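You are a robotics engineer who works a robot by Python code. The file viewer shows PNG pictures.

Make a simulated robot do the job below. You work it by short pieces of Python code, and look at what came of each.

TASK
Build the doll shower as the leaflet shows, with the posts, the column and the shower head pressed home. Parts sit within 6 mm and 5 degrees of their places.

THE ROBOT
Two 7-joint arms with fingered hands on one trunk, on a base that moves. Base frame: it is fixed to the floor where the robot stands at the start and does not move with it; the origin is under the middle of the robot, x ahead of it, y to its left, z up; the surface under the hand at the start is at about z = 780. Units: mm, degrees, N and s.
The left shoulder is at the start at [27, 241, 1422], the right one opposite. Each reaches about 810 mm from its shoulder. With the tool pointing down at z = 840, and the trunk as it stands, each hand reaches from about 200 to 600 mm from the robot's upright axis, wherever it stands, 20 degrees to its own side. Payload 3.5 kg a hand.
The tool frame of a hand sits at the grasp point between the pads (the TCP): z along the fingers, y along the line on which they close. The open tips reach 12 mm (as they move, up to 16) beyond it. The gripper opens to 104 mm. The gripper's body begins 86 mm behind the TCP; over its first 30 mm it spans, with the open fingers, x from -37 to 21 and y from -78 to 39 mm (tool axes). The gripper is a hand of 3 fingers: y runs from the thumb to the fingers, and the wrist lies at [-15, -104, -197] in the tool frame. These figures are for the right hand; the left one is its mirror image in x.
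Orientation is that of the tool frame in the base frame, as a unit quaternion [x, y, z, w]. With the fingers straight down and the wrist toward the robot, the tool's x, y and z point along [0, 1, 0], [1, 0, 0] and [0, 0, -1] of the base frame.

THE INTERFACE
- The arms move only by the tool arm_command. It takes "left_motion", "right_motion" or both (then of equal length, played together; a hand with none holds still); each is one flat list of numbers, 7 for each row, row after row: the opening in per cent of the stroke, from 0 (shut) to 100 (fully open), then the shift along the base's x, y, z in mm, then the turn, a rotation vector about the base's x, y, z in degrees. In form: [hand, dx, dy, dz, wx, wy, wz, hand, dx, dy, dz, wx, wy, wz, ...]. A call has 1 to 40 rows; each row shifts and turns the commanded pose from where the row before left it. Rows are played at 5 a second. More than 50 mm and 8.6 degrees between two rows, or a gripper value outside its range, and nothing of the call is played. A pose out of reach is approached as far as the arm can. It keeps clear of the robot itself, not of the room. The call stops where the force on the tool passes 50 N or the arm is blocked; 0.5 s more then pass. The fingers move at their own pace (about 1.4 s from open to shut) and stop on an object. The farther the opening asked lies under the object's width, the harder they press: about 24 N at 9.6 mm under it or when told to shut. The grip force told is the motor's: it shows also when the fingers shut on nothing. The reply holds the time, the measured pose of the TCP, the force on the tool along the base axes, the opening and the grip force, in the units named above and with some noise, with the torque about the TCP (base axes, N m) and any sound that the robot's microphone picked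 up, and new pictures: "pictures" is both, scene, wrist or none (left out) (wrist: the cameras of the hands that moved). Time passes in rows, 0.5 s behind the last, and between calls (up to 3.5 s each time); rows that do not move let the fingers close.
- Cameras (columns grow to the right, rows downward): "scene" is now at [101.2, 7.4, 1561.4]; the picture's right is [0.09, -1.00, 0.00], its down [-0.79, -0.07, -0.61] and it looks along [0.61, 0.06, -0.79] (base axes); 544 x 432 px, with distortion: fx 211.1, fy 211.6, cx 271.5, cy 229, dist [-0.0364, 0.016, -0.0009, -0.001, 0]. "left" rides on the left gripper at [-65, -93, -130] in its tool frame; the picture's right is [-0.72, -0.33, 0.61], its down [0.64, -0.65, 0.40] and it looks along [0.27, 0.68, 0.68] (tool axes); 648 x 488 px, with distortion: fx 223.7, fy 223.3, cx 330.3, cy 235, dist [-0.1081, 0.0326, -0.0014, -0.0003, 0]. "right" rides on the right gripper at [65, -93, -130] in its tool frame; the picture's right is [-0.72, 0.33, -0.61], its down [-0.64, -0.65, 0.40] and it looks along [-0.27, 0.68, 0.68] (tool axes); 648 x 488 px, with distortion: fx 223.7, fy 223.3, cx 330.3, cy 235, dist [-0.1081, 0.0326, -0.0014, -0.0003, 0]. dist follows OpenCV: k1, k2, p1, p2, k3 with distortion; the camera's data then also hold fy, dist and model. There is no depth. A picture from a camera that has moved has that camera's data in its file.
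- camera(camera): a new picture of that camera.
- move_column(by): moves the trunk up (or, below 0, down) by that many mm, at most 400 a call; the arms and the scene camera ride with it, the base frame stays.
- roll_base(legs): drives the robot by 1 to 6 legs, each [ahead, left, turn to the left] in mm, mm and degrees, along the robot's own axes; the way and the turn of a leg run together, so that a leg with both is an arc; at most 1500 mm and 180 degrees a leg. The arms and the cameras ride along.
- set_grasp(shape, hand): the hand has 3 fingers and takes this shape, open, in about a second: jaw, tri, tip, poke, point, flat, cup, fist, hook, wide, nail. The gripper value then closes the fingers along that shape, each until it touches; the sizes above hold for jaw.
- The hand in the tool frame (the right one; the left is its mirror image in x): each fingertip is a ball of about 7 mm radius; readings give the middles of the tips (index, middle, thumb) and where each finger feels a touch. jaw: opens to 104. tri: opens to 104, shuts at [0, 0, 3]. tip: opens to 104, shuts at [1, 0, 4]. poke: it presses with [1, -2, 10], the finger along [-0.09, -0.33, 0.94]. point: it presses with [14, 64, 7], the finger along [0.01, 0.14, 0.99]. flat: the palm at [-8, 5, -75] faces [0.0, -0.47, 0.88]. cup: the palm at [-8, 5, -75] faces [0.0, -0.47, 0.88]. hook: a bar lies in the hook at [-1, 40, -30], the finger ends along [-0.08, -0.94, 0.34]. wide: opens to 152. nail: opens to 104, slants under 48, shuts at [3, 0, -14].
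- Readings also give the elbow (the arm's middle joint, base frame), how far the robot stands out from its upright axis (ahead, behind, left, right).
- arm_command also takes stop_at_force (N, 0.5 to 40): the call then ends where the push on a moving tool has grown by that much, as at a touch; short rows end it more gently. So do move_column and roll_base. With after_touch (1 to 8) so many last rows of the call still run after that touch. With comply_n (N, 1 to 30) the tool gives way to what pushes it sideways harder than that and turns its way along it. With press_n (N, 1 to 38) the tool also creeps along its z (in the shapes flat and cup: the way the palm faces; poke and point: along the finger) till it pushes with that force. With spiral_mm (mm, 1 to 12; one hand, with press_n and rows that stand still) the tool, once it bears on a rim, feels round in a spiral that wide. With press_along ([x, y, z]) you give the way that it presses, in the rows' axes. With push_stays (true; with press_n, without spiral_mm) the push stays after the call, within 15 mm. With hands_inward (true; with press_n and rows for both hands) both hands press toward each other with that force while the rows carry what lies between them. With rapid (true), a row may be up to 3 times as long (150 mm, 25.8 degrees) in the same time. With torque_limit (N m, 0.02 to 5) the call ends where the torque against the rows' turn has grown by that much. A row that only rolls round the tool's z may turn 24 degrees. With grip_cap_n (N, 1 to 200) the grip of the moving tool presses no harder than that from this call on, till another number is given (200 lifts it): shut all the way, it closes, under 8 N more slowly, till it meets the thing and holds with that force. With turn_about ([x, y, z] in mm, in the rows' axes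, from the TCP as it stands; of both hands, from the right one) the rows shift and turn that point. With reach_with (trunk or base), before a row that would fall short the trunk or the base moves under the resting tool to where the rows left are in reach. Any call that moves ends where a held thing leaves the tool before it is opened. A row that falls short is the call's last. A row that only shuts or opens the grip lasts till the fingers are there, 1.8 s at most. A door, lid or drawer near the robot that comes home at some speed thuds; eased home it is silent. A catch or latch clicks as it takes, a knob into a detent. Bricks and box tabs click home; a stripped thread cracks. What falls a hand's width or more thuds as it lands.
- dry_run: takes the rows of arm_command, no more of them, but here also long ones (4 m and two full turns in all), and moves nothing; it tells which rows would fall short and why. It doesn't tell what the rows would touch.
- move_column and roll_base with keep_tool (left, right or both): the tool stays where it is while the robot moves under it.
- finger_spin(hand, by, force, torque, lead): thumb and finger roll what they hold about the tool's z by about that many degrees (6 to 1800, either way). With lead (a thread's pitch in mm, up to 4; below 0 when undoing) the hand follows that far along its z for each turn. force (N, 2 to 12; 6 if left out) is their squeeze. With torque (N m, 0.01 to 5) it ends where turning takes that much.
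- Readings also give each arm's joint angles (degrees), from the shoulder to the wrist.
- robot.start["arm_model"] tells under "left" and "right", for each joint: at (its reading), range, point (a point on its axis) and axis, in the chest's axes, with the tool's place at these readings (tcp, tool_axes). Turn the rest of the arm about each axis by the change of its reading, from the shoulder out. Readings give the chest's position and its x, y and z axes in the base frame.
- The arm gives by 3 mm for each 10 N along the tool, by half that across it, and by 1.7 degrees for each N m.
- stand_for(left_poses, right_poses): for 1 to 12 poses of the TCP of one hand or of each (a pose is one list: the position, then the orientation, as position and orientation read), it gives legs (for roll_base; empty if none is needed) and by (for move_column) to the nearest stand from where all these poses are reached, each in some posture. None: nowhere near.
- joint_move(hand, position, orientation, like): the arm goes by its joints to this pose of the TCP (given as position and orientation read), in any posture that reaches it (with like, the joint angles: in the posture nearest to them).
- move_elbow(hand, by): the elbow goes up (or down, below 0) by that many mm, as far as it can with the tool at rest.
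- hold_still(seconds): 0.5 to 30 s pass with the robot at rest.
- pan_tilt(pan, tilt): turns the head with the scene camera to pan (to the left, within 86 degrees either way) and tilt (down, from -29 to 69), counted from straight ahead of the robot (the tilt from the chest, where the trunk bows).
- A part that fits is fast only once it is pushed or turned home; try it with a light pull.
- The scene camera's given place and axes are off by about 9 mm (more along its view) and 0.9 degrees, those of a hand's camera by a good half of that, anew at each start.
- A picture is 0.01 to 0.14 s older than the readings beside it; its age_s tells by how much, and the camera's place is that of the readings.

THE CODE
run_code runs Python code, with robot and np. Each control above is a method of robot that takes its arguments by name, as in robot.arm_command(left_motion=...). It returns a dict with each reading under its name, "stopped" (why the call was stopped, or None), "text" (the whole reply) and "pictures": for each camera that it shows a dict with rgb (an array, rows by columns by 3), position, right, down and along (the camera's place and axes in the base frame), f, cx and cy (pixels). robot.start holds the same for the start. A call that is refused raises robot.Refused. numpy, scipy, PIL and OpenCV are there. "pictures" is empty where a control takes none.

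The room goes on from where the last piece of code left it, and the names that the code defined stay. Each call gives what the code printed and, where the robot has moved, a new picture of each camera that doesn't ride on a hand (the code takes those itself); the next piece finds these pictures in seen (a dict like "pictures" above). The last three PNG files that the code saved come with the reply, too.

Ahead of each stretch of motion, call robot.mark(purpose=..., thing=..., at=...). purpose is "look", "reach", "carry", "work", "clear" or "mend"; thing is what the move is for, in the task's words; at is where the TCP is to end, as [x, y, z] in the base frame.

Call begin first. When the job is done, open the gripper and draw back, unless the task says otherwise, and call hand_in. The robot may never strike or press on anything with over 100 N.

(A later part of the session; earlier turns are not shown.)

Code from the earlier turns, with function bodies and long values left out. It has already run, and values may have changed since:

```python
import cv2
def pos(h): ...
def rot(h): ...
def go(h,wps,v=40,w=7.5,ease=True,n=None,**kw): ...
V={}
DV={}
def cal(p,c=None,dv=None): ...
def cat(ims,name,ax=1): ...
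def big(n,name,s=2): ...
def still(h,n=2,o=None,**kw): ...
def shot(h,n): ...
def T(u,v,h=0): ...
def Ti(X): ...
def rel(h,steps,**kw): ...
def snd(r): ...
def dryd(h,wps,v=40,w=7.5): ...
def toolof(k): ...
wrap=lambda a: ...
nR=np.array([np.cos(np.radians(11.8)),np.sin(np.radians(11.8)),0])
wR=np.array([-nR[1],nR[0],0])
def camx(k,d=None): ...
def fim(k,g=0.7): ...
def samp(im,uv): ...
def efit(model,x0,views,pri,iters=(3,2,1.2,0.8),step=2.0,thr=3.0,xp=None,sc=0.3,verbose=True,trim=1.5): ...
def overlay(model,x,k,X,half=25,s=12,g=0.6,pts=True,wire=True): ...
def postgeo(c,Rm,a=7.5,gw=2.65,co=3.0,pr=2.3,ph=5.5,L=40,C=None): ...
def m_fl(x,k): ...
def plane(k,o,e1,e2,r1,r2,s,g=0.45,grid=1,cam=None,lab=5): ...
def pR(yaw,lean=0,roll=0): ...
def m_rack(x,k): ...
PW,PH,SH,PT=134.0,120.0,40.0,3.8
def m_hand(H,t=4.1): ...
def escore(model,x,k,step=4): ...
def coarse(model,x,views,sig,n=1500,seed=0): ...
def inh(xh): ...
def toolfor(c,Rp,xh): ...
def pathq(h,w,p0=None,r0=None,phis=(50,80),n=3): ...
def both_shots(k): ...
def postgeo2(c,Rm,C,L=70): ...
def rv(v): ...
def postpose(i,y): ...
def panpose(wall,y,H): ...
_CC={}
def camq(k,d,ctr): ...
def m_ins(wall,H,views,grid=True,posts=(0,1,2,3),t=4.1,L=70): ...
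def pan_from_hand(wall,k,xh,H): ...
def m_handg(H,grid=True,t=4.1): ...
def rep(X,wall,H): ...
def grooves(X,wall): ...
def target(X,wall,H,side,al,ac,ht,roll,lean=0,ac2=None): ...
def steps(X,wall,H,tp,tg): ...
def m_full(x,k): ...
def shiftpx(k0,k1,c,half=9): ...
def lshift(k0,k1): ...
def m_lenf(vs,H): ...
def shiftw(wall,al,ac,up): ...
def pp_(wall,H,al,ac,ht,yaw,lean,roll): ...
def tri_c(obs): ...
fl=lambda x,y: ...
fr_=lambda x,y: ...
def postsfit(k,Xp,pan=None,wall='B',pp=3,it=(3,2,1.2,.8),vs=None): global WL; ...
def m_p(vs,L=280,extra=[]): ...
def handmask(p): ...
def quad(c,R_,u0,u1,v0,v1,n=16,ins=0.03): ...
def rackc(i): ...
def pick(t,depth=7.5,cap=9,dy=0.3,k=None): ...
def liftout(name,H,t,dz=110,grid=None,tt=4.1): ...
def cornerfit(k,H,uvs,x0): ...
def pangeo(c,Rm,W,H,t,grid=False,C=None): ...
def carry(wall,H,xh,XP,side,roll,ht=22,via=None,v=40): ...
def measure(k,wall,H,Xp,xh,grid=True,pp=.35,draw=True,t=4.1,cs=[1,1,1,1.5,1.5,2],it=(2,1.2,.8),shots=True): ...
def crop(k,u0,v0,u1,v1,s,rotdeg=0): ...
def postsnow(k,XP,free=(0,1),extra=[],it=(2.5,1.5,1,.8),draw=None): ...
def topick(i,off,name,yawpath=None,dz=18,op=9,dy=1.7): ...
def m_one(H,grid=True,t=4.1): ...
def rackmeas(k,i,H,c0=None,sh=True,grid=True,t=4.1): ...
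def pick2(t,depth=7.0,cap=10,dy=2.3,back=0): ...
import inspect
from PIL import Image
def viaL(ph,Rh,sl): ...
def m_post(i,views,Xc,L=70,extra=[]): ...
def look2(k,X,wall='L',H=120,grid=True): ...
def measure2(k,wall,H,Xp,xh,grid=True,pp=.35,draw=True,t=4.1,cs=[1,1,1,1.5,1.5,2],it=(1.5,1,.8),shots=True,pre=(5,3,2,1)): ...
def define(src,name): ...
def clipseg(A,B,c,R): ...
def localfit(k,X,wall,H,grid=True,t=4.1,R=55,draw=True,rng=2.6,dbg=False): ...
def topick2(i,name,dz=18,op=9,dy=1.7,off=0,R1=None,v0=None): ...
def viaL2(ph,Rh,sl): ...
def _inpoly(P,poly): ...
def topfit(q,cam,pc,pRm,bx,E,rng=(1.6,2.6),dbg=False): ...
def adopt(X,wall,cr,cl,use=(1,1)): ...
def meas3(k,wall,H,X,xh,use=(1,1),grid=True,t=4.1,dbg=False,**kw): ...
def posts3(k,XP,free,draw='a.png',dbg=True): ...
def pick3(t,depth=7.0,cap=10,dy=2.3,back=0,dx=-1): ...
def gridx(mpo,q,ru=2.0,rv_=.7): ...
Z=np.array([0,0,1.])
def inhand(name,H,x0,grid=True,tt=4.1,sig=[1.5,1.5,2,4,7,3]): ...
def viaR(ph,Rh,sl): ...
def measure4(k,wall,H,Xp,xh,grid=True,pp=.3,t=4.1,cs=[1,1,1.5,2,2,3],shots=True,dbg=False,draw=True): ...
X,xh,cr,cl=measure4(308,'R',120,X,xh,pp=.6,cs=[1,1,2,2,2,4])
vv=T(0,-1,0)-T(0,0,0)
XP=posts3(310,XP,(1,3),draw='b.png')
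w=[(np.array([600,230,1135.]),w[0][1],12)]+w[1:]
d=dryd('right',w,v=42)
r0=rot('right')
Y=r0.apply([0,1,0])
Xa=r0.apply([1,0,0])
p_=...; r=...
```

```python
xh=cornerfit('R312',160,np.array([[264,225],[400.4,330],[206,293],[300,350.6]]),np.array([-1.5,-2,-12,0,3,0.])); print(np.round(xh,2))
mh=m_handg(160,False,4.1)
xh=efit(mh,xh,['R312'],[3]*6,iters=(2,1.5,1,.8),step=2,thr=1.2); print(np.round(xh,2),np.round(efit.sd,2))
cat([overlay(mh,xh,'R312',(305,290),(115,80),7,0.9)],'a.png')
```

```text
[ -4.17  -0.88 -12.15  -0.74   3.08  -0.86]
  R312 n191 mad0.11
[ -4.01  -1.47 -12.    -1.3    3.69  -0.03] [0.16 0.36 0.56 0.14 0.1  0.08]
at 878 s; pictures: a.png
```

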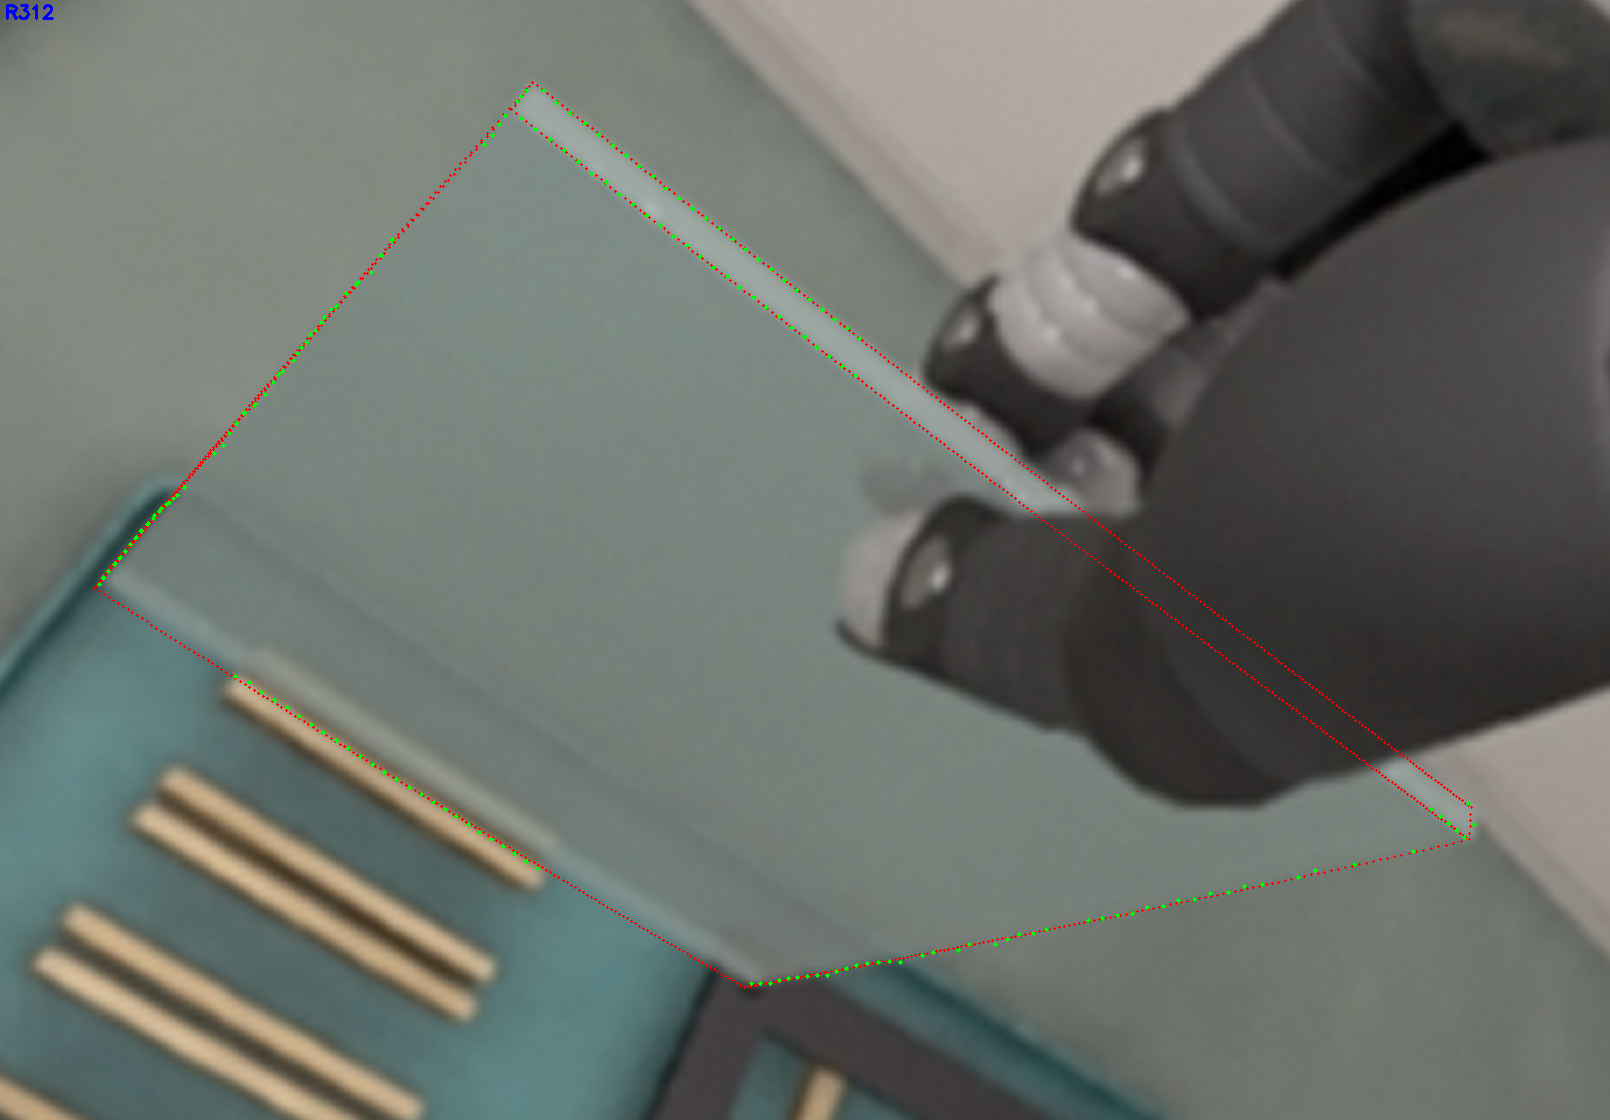

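```python
w=carry('R',160,xh,XP,1,-1.3,ht=19,via=viaR)
print([np.round(a[0]) for a in w]); d=dryd('right',w,v=30); print(d)
if d.startswith('every'):
    robot.mark(purpose='carry',thing='glass panel',at=list(map(float,w[-1][0])))
    r=go('right',w,v=30); print(r['stopped'],snd(r))
    both_shots(313)
    cat([np.array(Image.fromarray(V[q]['rgb']).resize((972,732),Image.BICUBIC)) for q in ['R313','L313']],'c.png')
    EF0=efit.__defaults__; print(EF0)
    cat([overlay(mh,xh,'R313',(305,290),(115,80),7,0.9,False)],'a.png')
```

```text
[array([ 695.,  -40., 1145.]), array([ 563.,  244., 1261.]), array([ 552.,  353., 1255.])]
rows 25
every row is in reach
t 884.2 stopped None
right [ 552.3  353.6 1256.9] rv [ 2.09 -3.55 94.32] F [0.1, -0.2, -1.8] M [0.01, 0.0, 0.01] w 0.0 gf 10.9 J [64.5, 21.3, -46.4, 108.5, 69.0, -86.8, 2.3]
  touch right [[5.8, 1.3, 4.0], [-10.3, 0.0, 3.7], [1.1, -2.2, 2.8]] tips [[5.9, 5.0, 4.6], [-10.5, 5.8, 4.3], [0.8, -8.1, 2.4]]
None []
((3, 2, 1.2, 0.8), 2.0, 3.0, None, 0.3, True, 1.5)
at 884 s; pictures: scene, c.png, a.png
```

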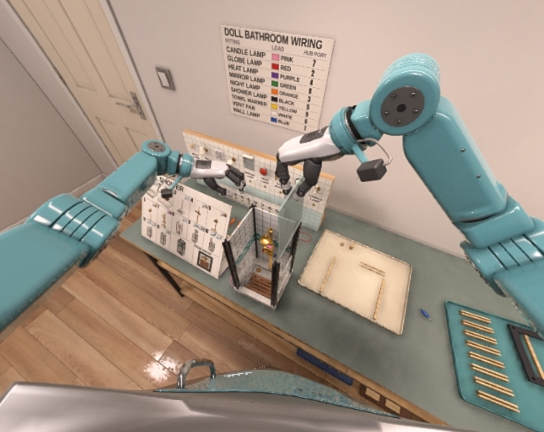

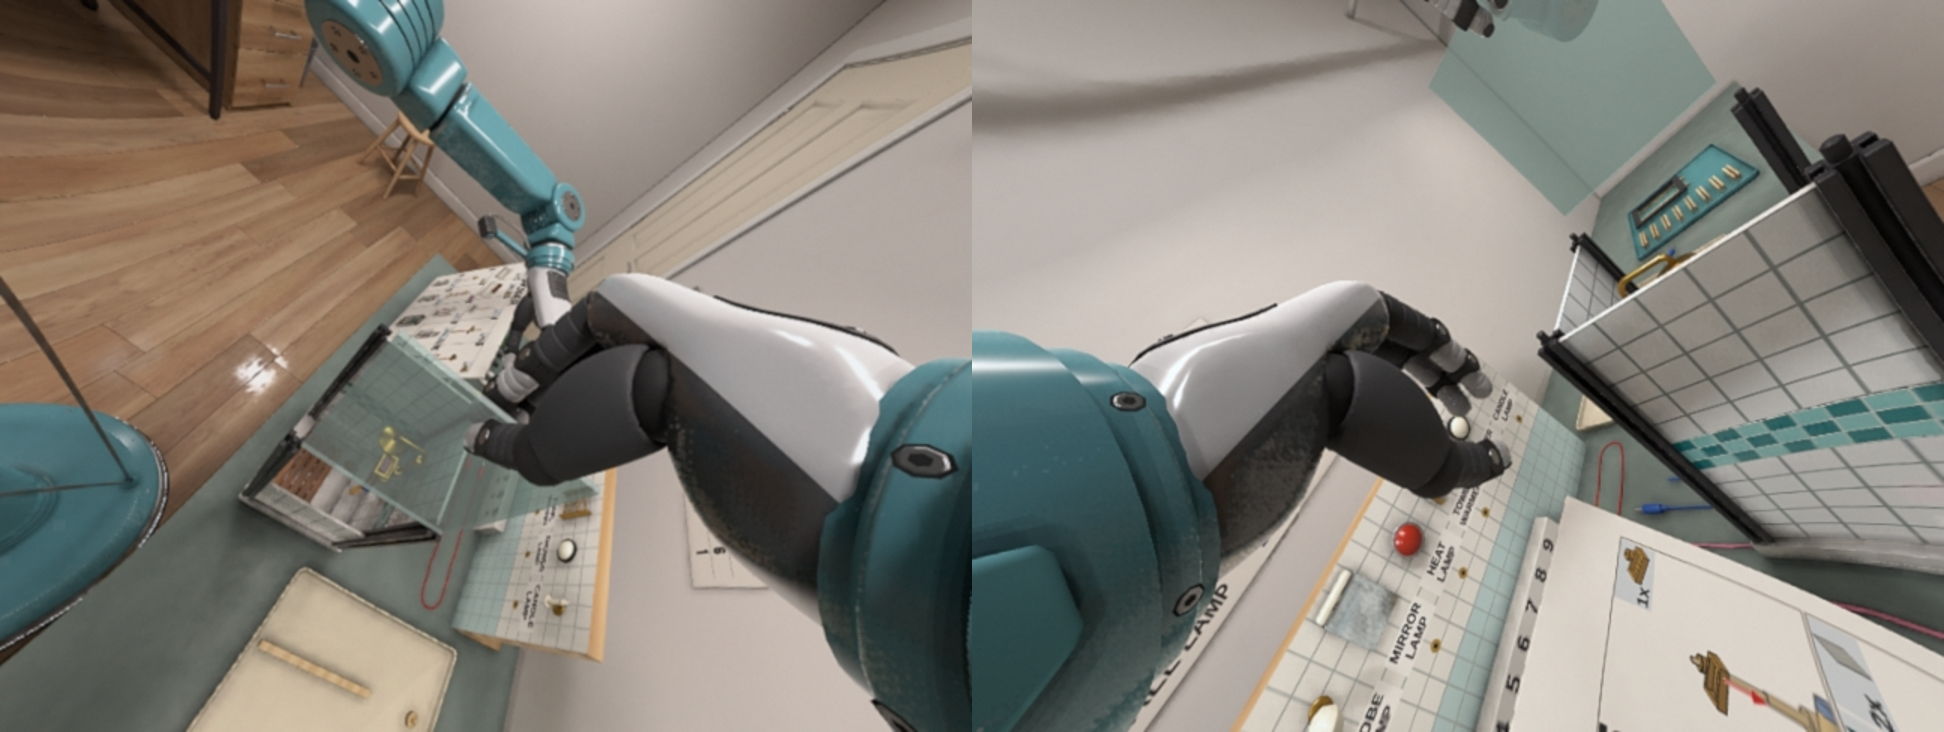

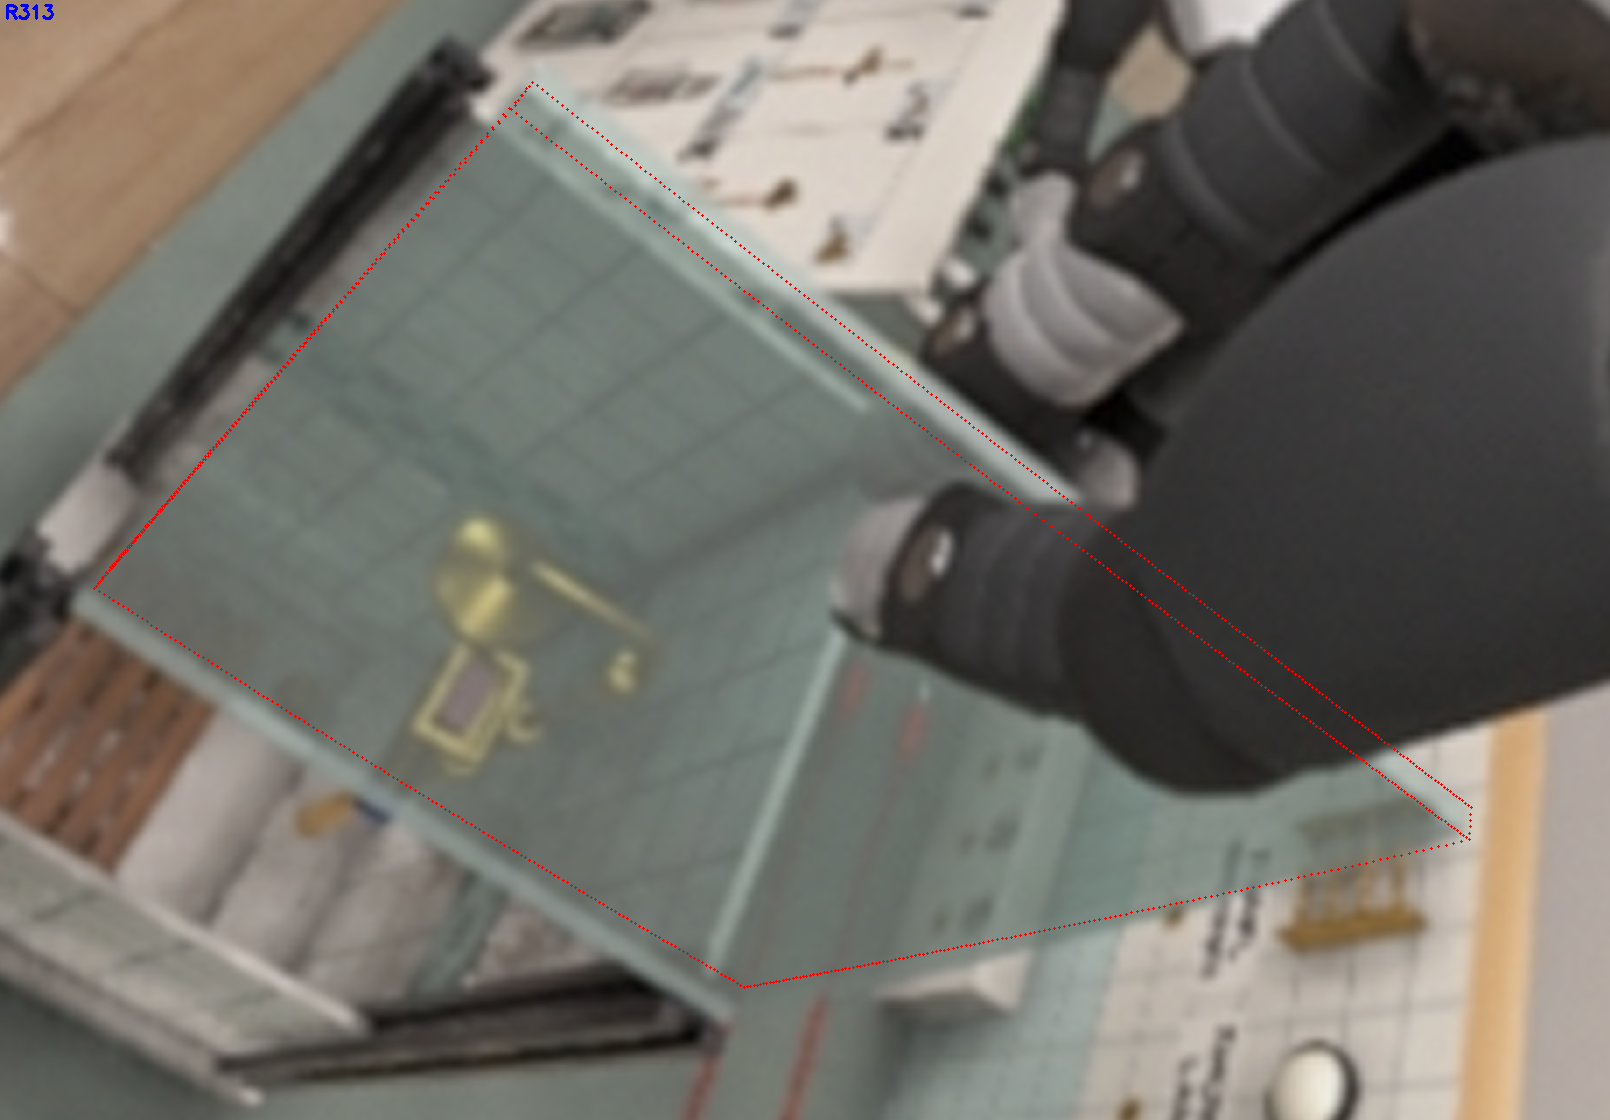

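```python
pangeo0=pangeo
def pangeo(c,Rm,W,H,t,grid=False,C=None):
    a,b,p_,bx=pangeo0(c,Rm,W,H,t,grid,C)
    if H==160:
        d=Rm.T@(C-c)
        if (H-d[2])>1.2*abs(d[1]): hh=H-5.5*(H-d[2])/abs(d[1]); bx=[(c+Rm@[0,0,hh/2],Rm,[W/2,t/2,hh/2])]
    return a,b,p_,bx
efit.__defaults__=(EF0[0],EF0[1],1.6)+EF0[3:]
mh=m_handg(160,False,4.1)
xg=cornerfit('R313',160,np.array([[190+522/7,210+92/7],[190+1470/7,210+838/7],[190+72/7,210+612/7],[190+722/7,210+1018/7]]),xh); print(np.round(xg,2))
X,xh,cr,cl=measure4(313,'R',160,XP,xg,grid=False,pp=.4,cs=[.7,.7,1,1,1,1],shots=False,dbg=True)
cat([overlay(mh,xh,'R313',(305,290),(115,80),7,0.9,False)],'b.png')
```

```text
[ -3.9   -0.6  -12.26  -0.65   6.16   0.24]
  R313 n257 mad0.13 L313 n333 mad0.10
in hand [  0.3   -1.93 -14.51   0.07   6.03  -0.5 ] n 233 loc [ 0.83  0.86  1.32 -0.    0.12 -0.06] ex [-0.05  0.02  0.03 -0.    0.04 -0.01]
posts [[-0.03, 1.28, 0.49, 0.19], [0.28, -0.11, -0.17, -0.86], [-1.94, 0.14, 0.1, -1.53], [-1.12, 0.82, -0.09, 0.67]]
panel [ 0.91 -4.78 23.66  1.54  2.64 -1.3 ] sd [0.07 0.07 0.08 0.03 0.04 0.04] cams [ 1.56  1.94 -1.36 -0.13  0.24  0.05 -0.07 -0.75  0.02  0.07 -0.09 -0.02]
  corner at FR along -0.25 across -3.92 height 22.22
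  corner at BR along 1.22 across -6.47 height 25.34
   top R313 [-1.28  0.85] score -0.43 570
FR R313 [-1.28  0.85] [-1.6   0.85] [-0.14 -0.04]
FR L313 [0.2  0.35] [ 0.03 -0.03] [0.07 0.  ]
  local FR along 0.53 across -4.81 height 21.94 resid 0.96
   top R313 [-1.35  1.12] score -0.39 420
BR R313 [-1.35  1.12] [-1.36  1.12] [0.09 0.01]
BR L313 [-0.  -0.7] [ 0.12 -0.39] [ 0.09 -0.  ]
  local BR along 1.67 across -7.08 height 24.44 resid 1.14
at 884 s; pictures: a.png, b.png
```

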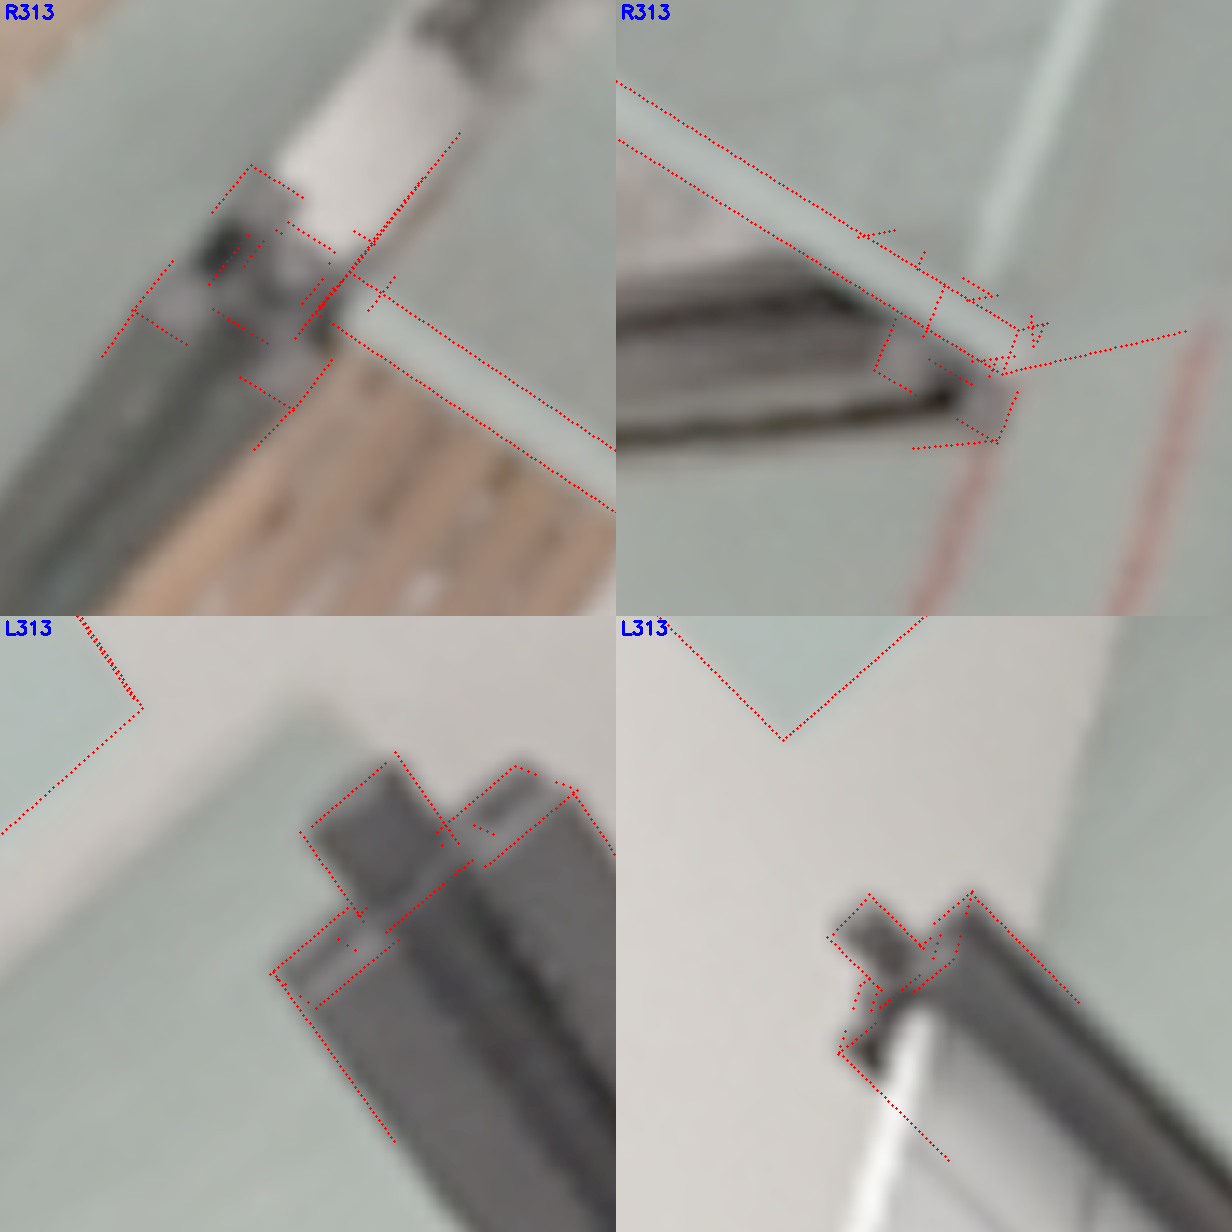

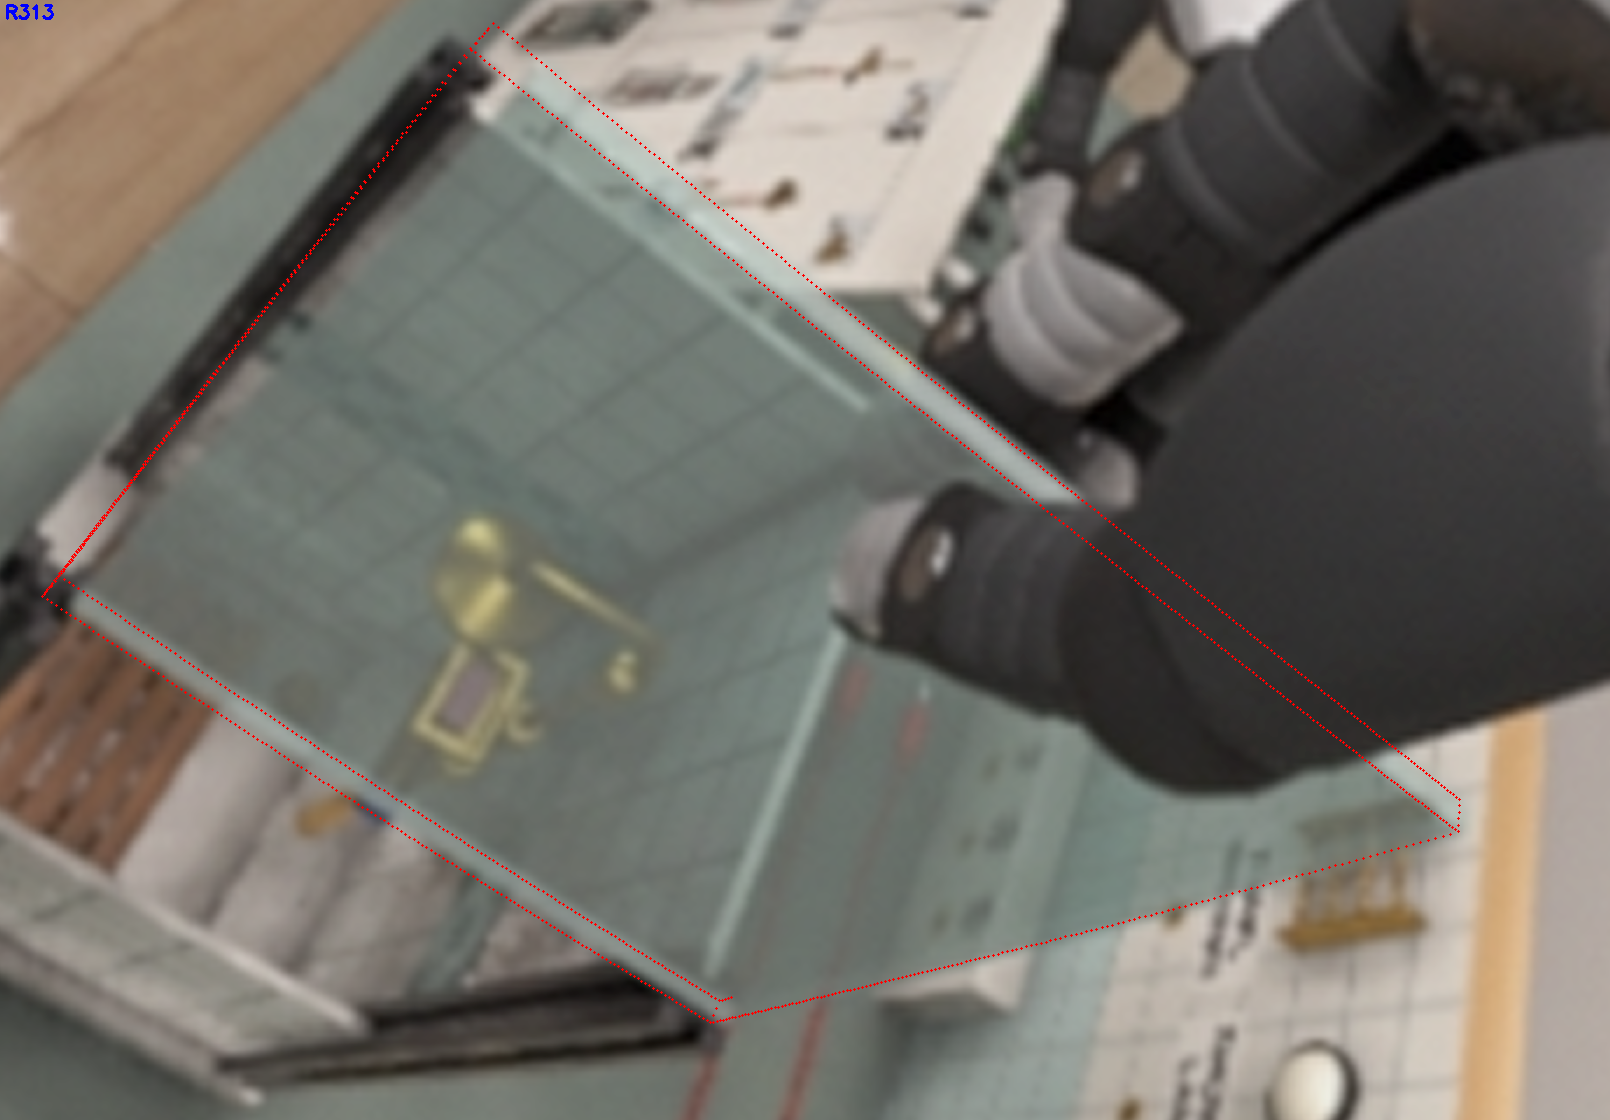

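```python
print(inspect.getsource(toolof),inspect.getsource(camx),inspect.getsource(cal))
def tint(k):
    im=V[k]['rgb'].astype(np.float32); c=np.clip(100+7*cv2.GaussianBlur(im[...,1]-im[...,0],(0,0),.6),0,255).astype(np.uint8); V[k+'c']=dict(V[k]); V[k+'c']['rgb']=np.dstack([c]*3); return k+'c'
kc=tint('R313'); cat([crop(kc,190,200,420,370,6)],'a.png')
```

```text
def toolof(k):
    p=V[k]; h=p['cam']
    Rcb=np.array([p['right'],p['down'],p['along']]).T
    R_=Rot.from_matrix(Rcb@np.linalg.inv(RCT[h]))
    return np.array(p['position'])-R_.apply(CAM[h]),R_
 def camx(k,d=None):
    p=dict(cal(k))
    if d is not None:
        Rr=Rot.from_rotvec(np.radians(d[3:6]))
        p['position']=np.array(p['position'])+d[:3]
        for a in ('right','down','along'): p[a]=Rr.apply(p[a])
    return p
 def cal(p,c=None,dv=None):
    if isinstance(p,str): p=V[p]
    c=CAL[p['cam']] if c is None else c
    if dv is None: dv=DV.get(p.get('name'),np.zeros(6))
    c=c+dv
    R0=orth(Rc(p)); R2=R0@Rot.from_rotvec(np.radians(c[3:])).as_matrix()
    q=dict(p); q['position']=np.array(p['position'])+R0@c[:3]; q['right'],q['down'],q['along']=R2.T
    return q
at 884 s; pictures: a.png
```

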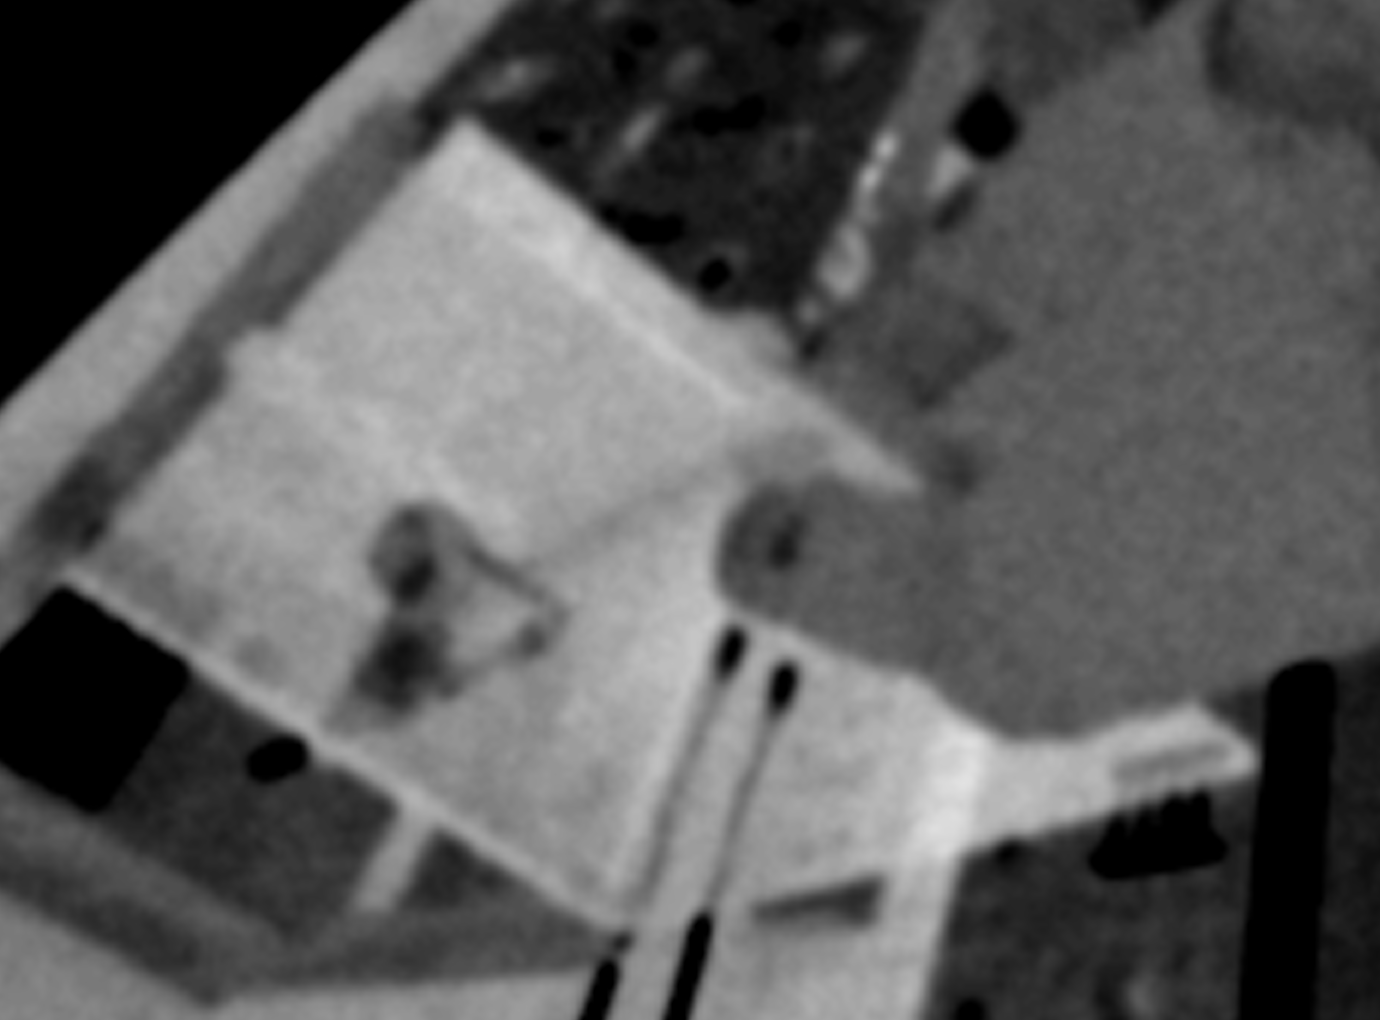

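```python
def m_gl(x,k):
    cam,a,b,p_,b_=m_handg(160,False,4.1)(x,k); tp,tr=toolof(k); Rm=(tr*inh(x)[1]).as_matrix(); c=tp+tr.apply(x[:3]); h=PW/2; t=2.05
    if k.endswith('c'): E=[([h,t,0],[-h,t,0]),([h,-t,160],[-h,-t,160]),([h,0,0],[h,0,160]),([-h,-t,0],[-h,-t,160])]
    else: E=[([h,t,0],[-h,t,0]),([h,-t,0],[-h,-t,0]),([h,-t,160],[-h,-t,160]),([h,t,160],[-h,t,160]),([-h,-t,0],[-h,-t,160])]
    return cam,c+np.array([e[0] for e in E])@Rm.T,c+np.array([e[1] for e in E])@Rm.T,[0]*len(E),[]
def glasshand(k,xh,cs):
    kc=tint(k); x=coarse(m_gl,xh,[kc],cs,600); return efit(m_gl,x,[k,kc],[1,.6,1,2,2,2],iters=(1.8,1.2,1,.8),step=2,verbose=False,xp=xh)
src=inspect.getsource(measure4).replace("xh=efit(mh,coarse(mh,xh,vs[:1],cs,600),vs[:1],[3]*6,iters=(1.5,1,.8),step=2,verbose=False)","xh=glasshand(vs[0],xh,cs)").replace("def measure4","def measure5")
src=src.replace("        a,b,p_,b_=pangeo(c,Rm,PW,H,t,grid,C); A","        a,b,p_,b_=pangeo(c,Rm,PW,H,t,grid,C); kp=[n for n in range(len(a)) if j==1 or abs((Rm.T@(b[n]-a[n]))[0])>50]; a,b,p_=a[kp],b[kp],[0]*len(kp); A").replace("[.1,.1,.1,.06,.06,.06]","[.3,.2,.3,.1,.1,.1]")
define(src,'measure5')
X,xh,cr,cl=measure5(313,'R',160,XP,np.array([-3.9,-.6,-12.3,-.6,6.1,.2]),grid=False,pp=.3,cs=[.7,.7,1,1,1,1],shots=False,dbg=True)
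d_=DV.pop('R313'); _CC.pop('R313',None); cat([overlay(m_gl,xh,'R313',(305,290),(115,80),7,0.9,False)],'b.png'); DV['R313']=d_
```

```text
R313 n188 mad0.12 L313 n339 mad0.08
in hand [ -3.33   0.23 -11.53  -0.2    6.54  -0.02] n 191 loc [ 0.83  0.86  1.32 -0.    0.12 -0.06] ex [ 0.31 -0.02  0.02 -0.01  0.07 -0.03]
posts [[-0.03, 1.28, 0.49, 0.19], [0.55, -0.19, -0.18, -0.86], [-1.94, 0.14, 0.1, -1.53], [-0.97, 0.84, -0.1, 0.65]]
panel [ 0.76 -5.23 23.23  1.31  3.11 -1.06] sd [0.21 0.15 0.17 0.04 0.06 0.06] cams [ 0.02  0.46  0.98 -0.08 -0.02  0.02  0.1  -0.51 -0.22  0.04  0.01 -0.  ]
  corner at FR along -0.23 across -4.66 height 22.08
  corner at BR along 1.34 across -6.58 height 24.64
   top R313 [0.52 0.17] score -0.44 561
FR R313 [0.52 0.17] [0.21 0.17] [-0.16  0.  ]
FR L313 [-0.    0.35] [-0.01  0.08] [0.04 0.04]
  local FR along -0.39 across -4.82 height 22.09 resid 0.30
   top R313 [-0.82  0.64] score -0.41 401
BR R313 [-0.82  0.64] [-0.77  0.64] [ 0.21 -0.08]
BR L313 [0.2 0.7] [0.11 0.13] [-0.1  -0.21]
  local BR along 1.66 across -7.04 height 24.56 resid 1.06
at 884 s; pictures: a.png, b.png
```

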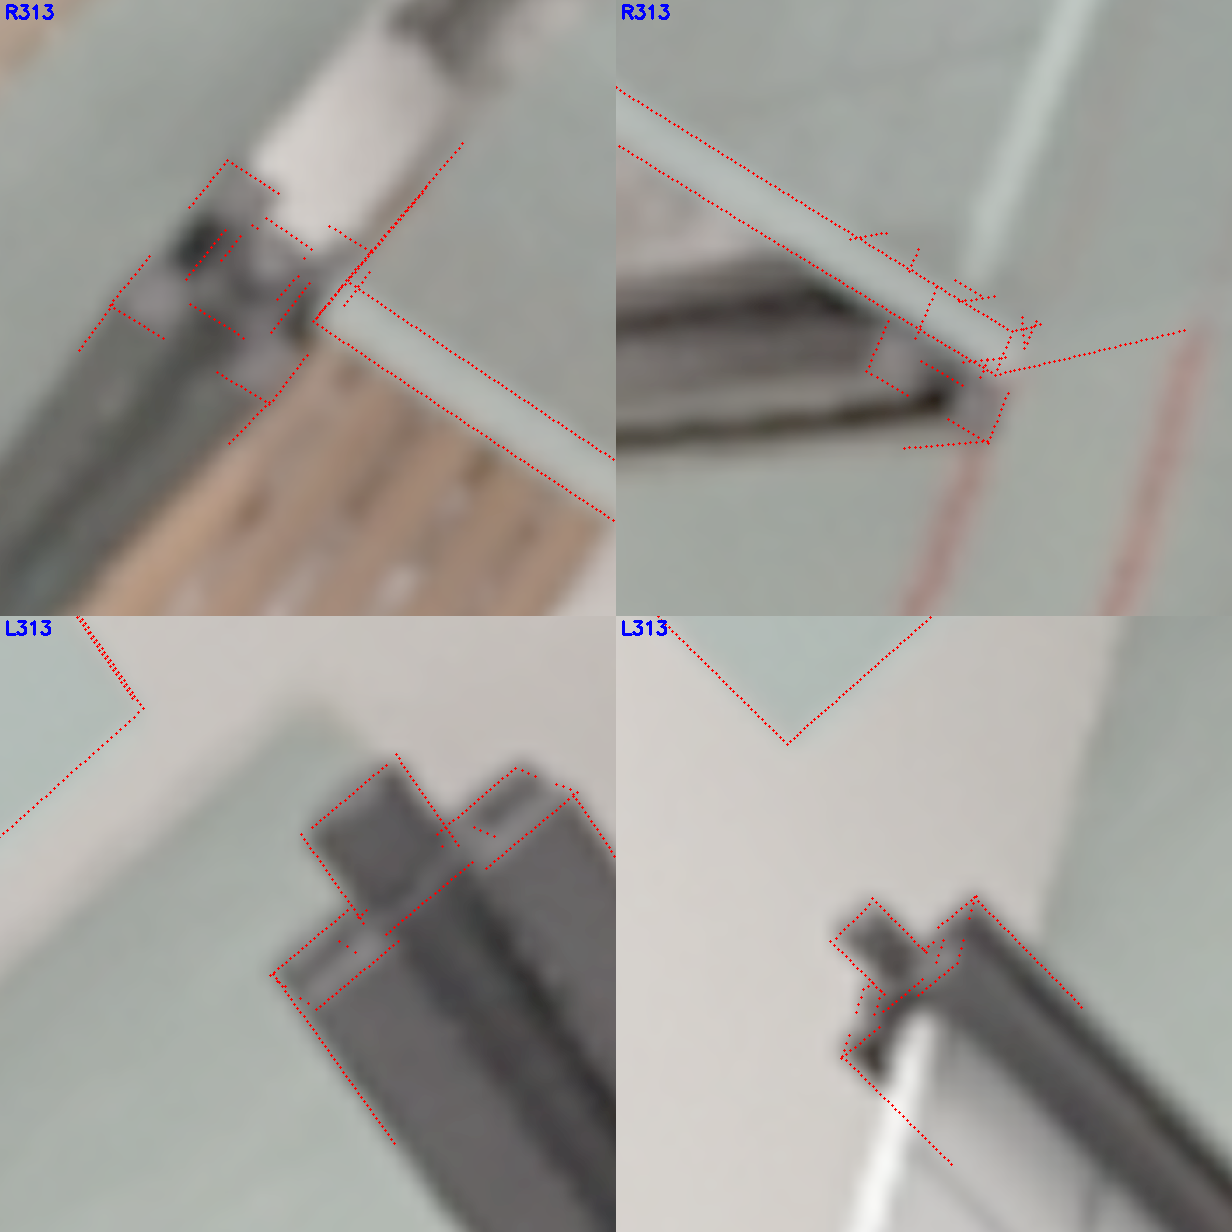

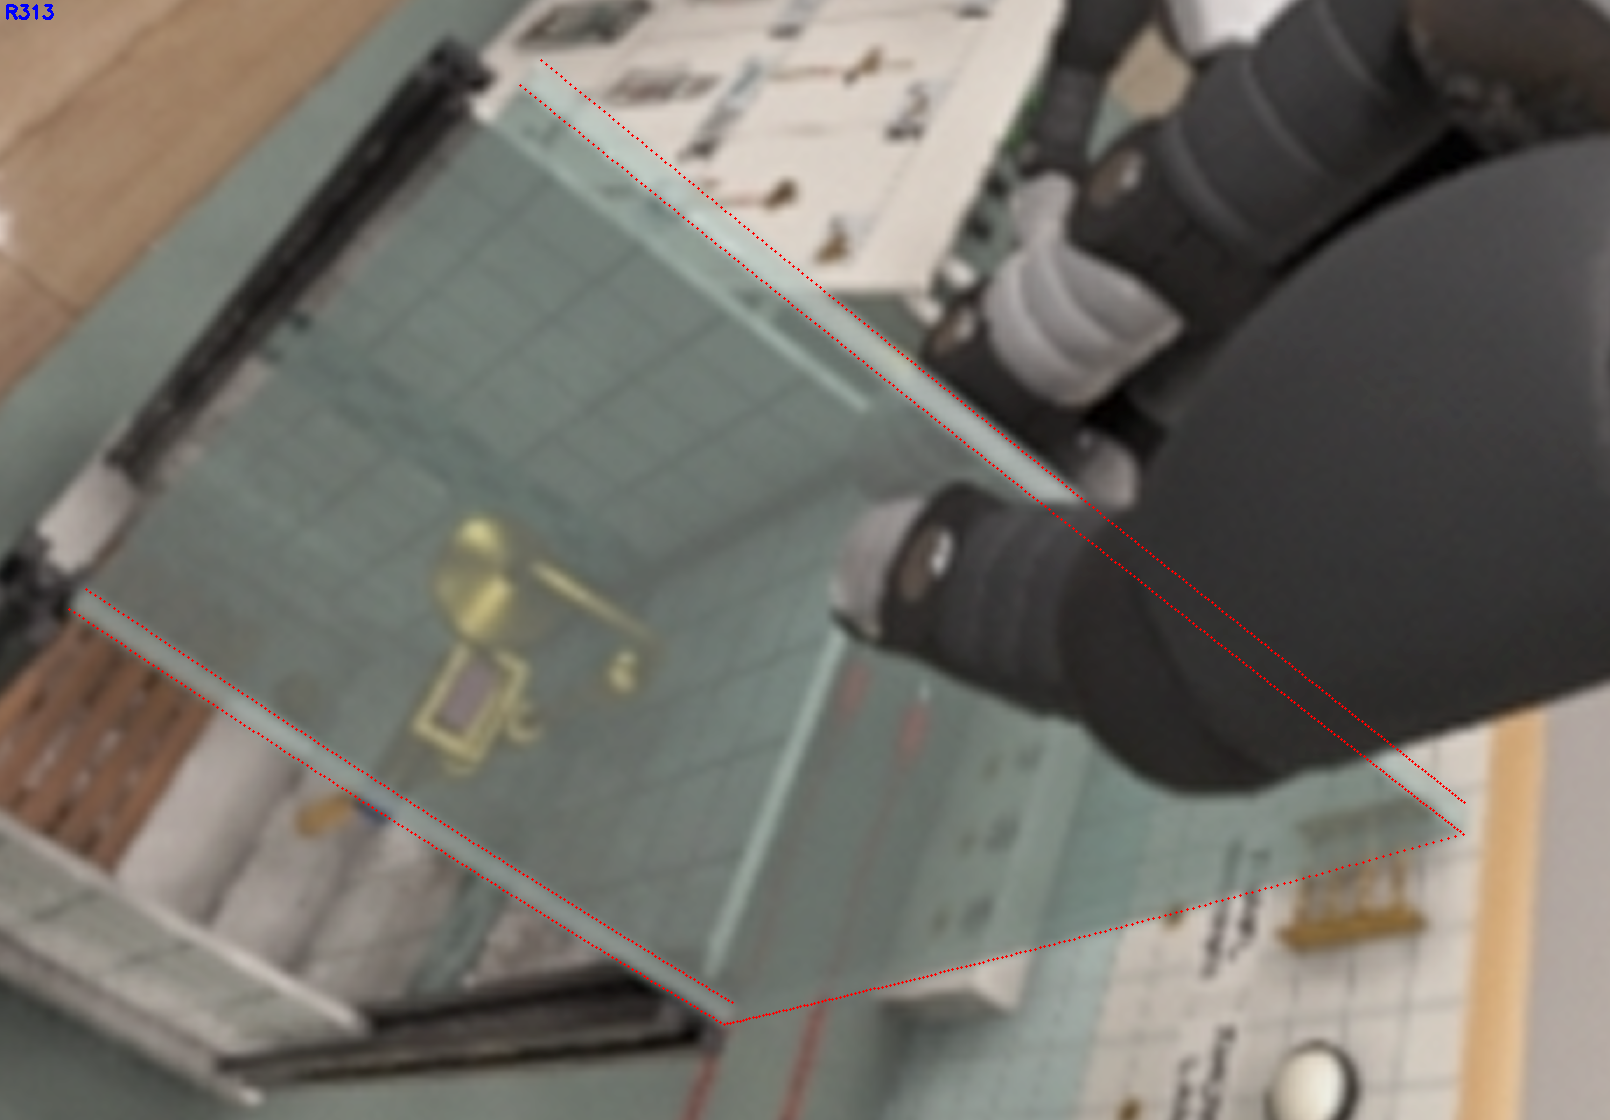

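```python
S_=steps(X,'R',160,toolof('R313')[0],[(target(X,'R',160,1,-.75,-.2,10.5,-1.1,0),4)])
print(np.round(S_,2))
r=rel('right',S_,stop_at_force=2.5)
X,xh,cr,cl=measure5(314,'R',160,X,xh,grid=False,pp=.3,cs=[.7,.7,1,2,2,2],dbg=True)
```

```text
[[ 0.12 -0.67 -2.79  0.78  0.06  0.22]
 [ 0.13 -0.67 -2.82  0.78  0.06  0.22]
 [ 0.13 -0.67 -2.85  0.78  0.06  0.22]
 [ 0.14 -0.67 -2.88  0.78  0.06  0.22]]
t 885.4 stopped None
right [ 554.2  349.6 1245.4] rv [ 4.47 -6.29 94.7 ] F [0.3, 0.4, -0.8] M [-0.04, 0.03, 0.01] w 0.0 gf 11.1 J [60.8, 23.5, -45.3, 110.8, 68.2, -83.0, 0.3]
  touch right [[5.8, 0.7, 4.1], [-10.4, 1.2, 4.2], [1.4, -3.5, 2.4]] tips [[5.9, 5.0, 4.6], [-10.5, 5.8, 4.3], [0.8, -8.1, 2.4]]
  R314 n196 mad0.10 L314 n354 mad0.07
in hand [ -3.29   0.35 -11.45  -0.13   6.85  -0.25] n 192 loc [ 0.64  0.12 -0.21  0.03  0.09 -0.02] ex [ 0.28  0.02  0.1  -0.01  0.07 -0.06]
posts [[-0.03, 1.28, 0.49, 0.19], [0.51, -0.06, -0.17, -0.87], [-1.94, 0.14, 0.1, -1.53], [-0.92, 0.97, -0.1, 0.61]]
panel [-2.05 -0.53 10.66  0.88  0.18 -1.62] sd [0.2  0.15 0.17 0.04 0.06 0.06] cams [-0.16  0.27 -0.12 -0.06 -0.01  0.03  0.12 -0.53 -0.21  0.04  0.   -0.01]
  corner at FR along -3.00 across -0.53 height 8.84
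  corner at BR along -1.50 across -1.56 height 12.72
   top R314 [ 0.25 -0.04] score -0.45 564
FR R314 [ 0.25 -0.04] [ 0.03 -0.04] [-0.1  -0.01]
FR L314 [-0.    0.35] [-0.01 -0.01] [ 0.04 -0.01]
  local FR along -3.04 across -0.50 height 8.84 resid 0.12
   top R314 [-0.28  0.05] score -0.31 491
BR R314 [-0.28  0.05] [-0.23  0.05] [ 0.19 -0.  ]
BR L314 [ 0.2 -0.7] [ 0.08 -0.18] [-0.15  0.01]
  local BR along -1.46 across -1.42 height 12.45 resid 0.38
at 885 s; pictures: scene, a.png
```

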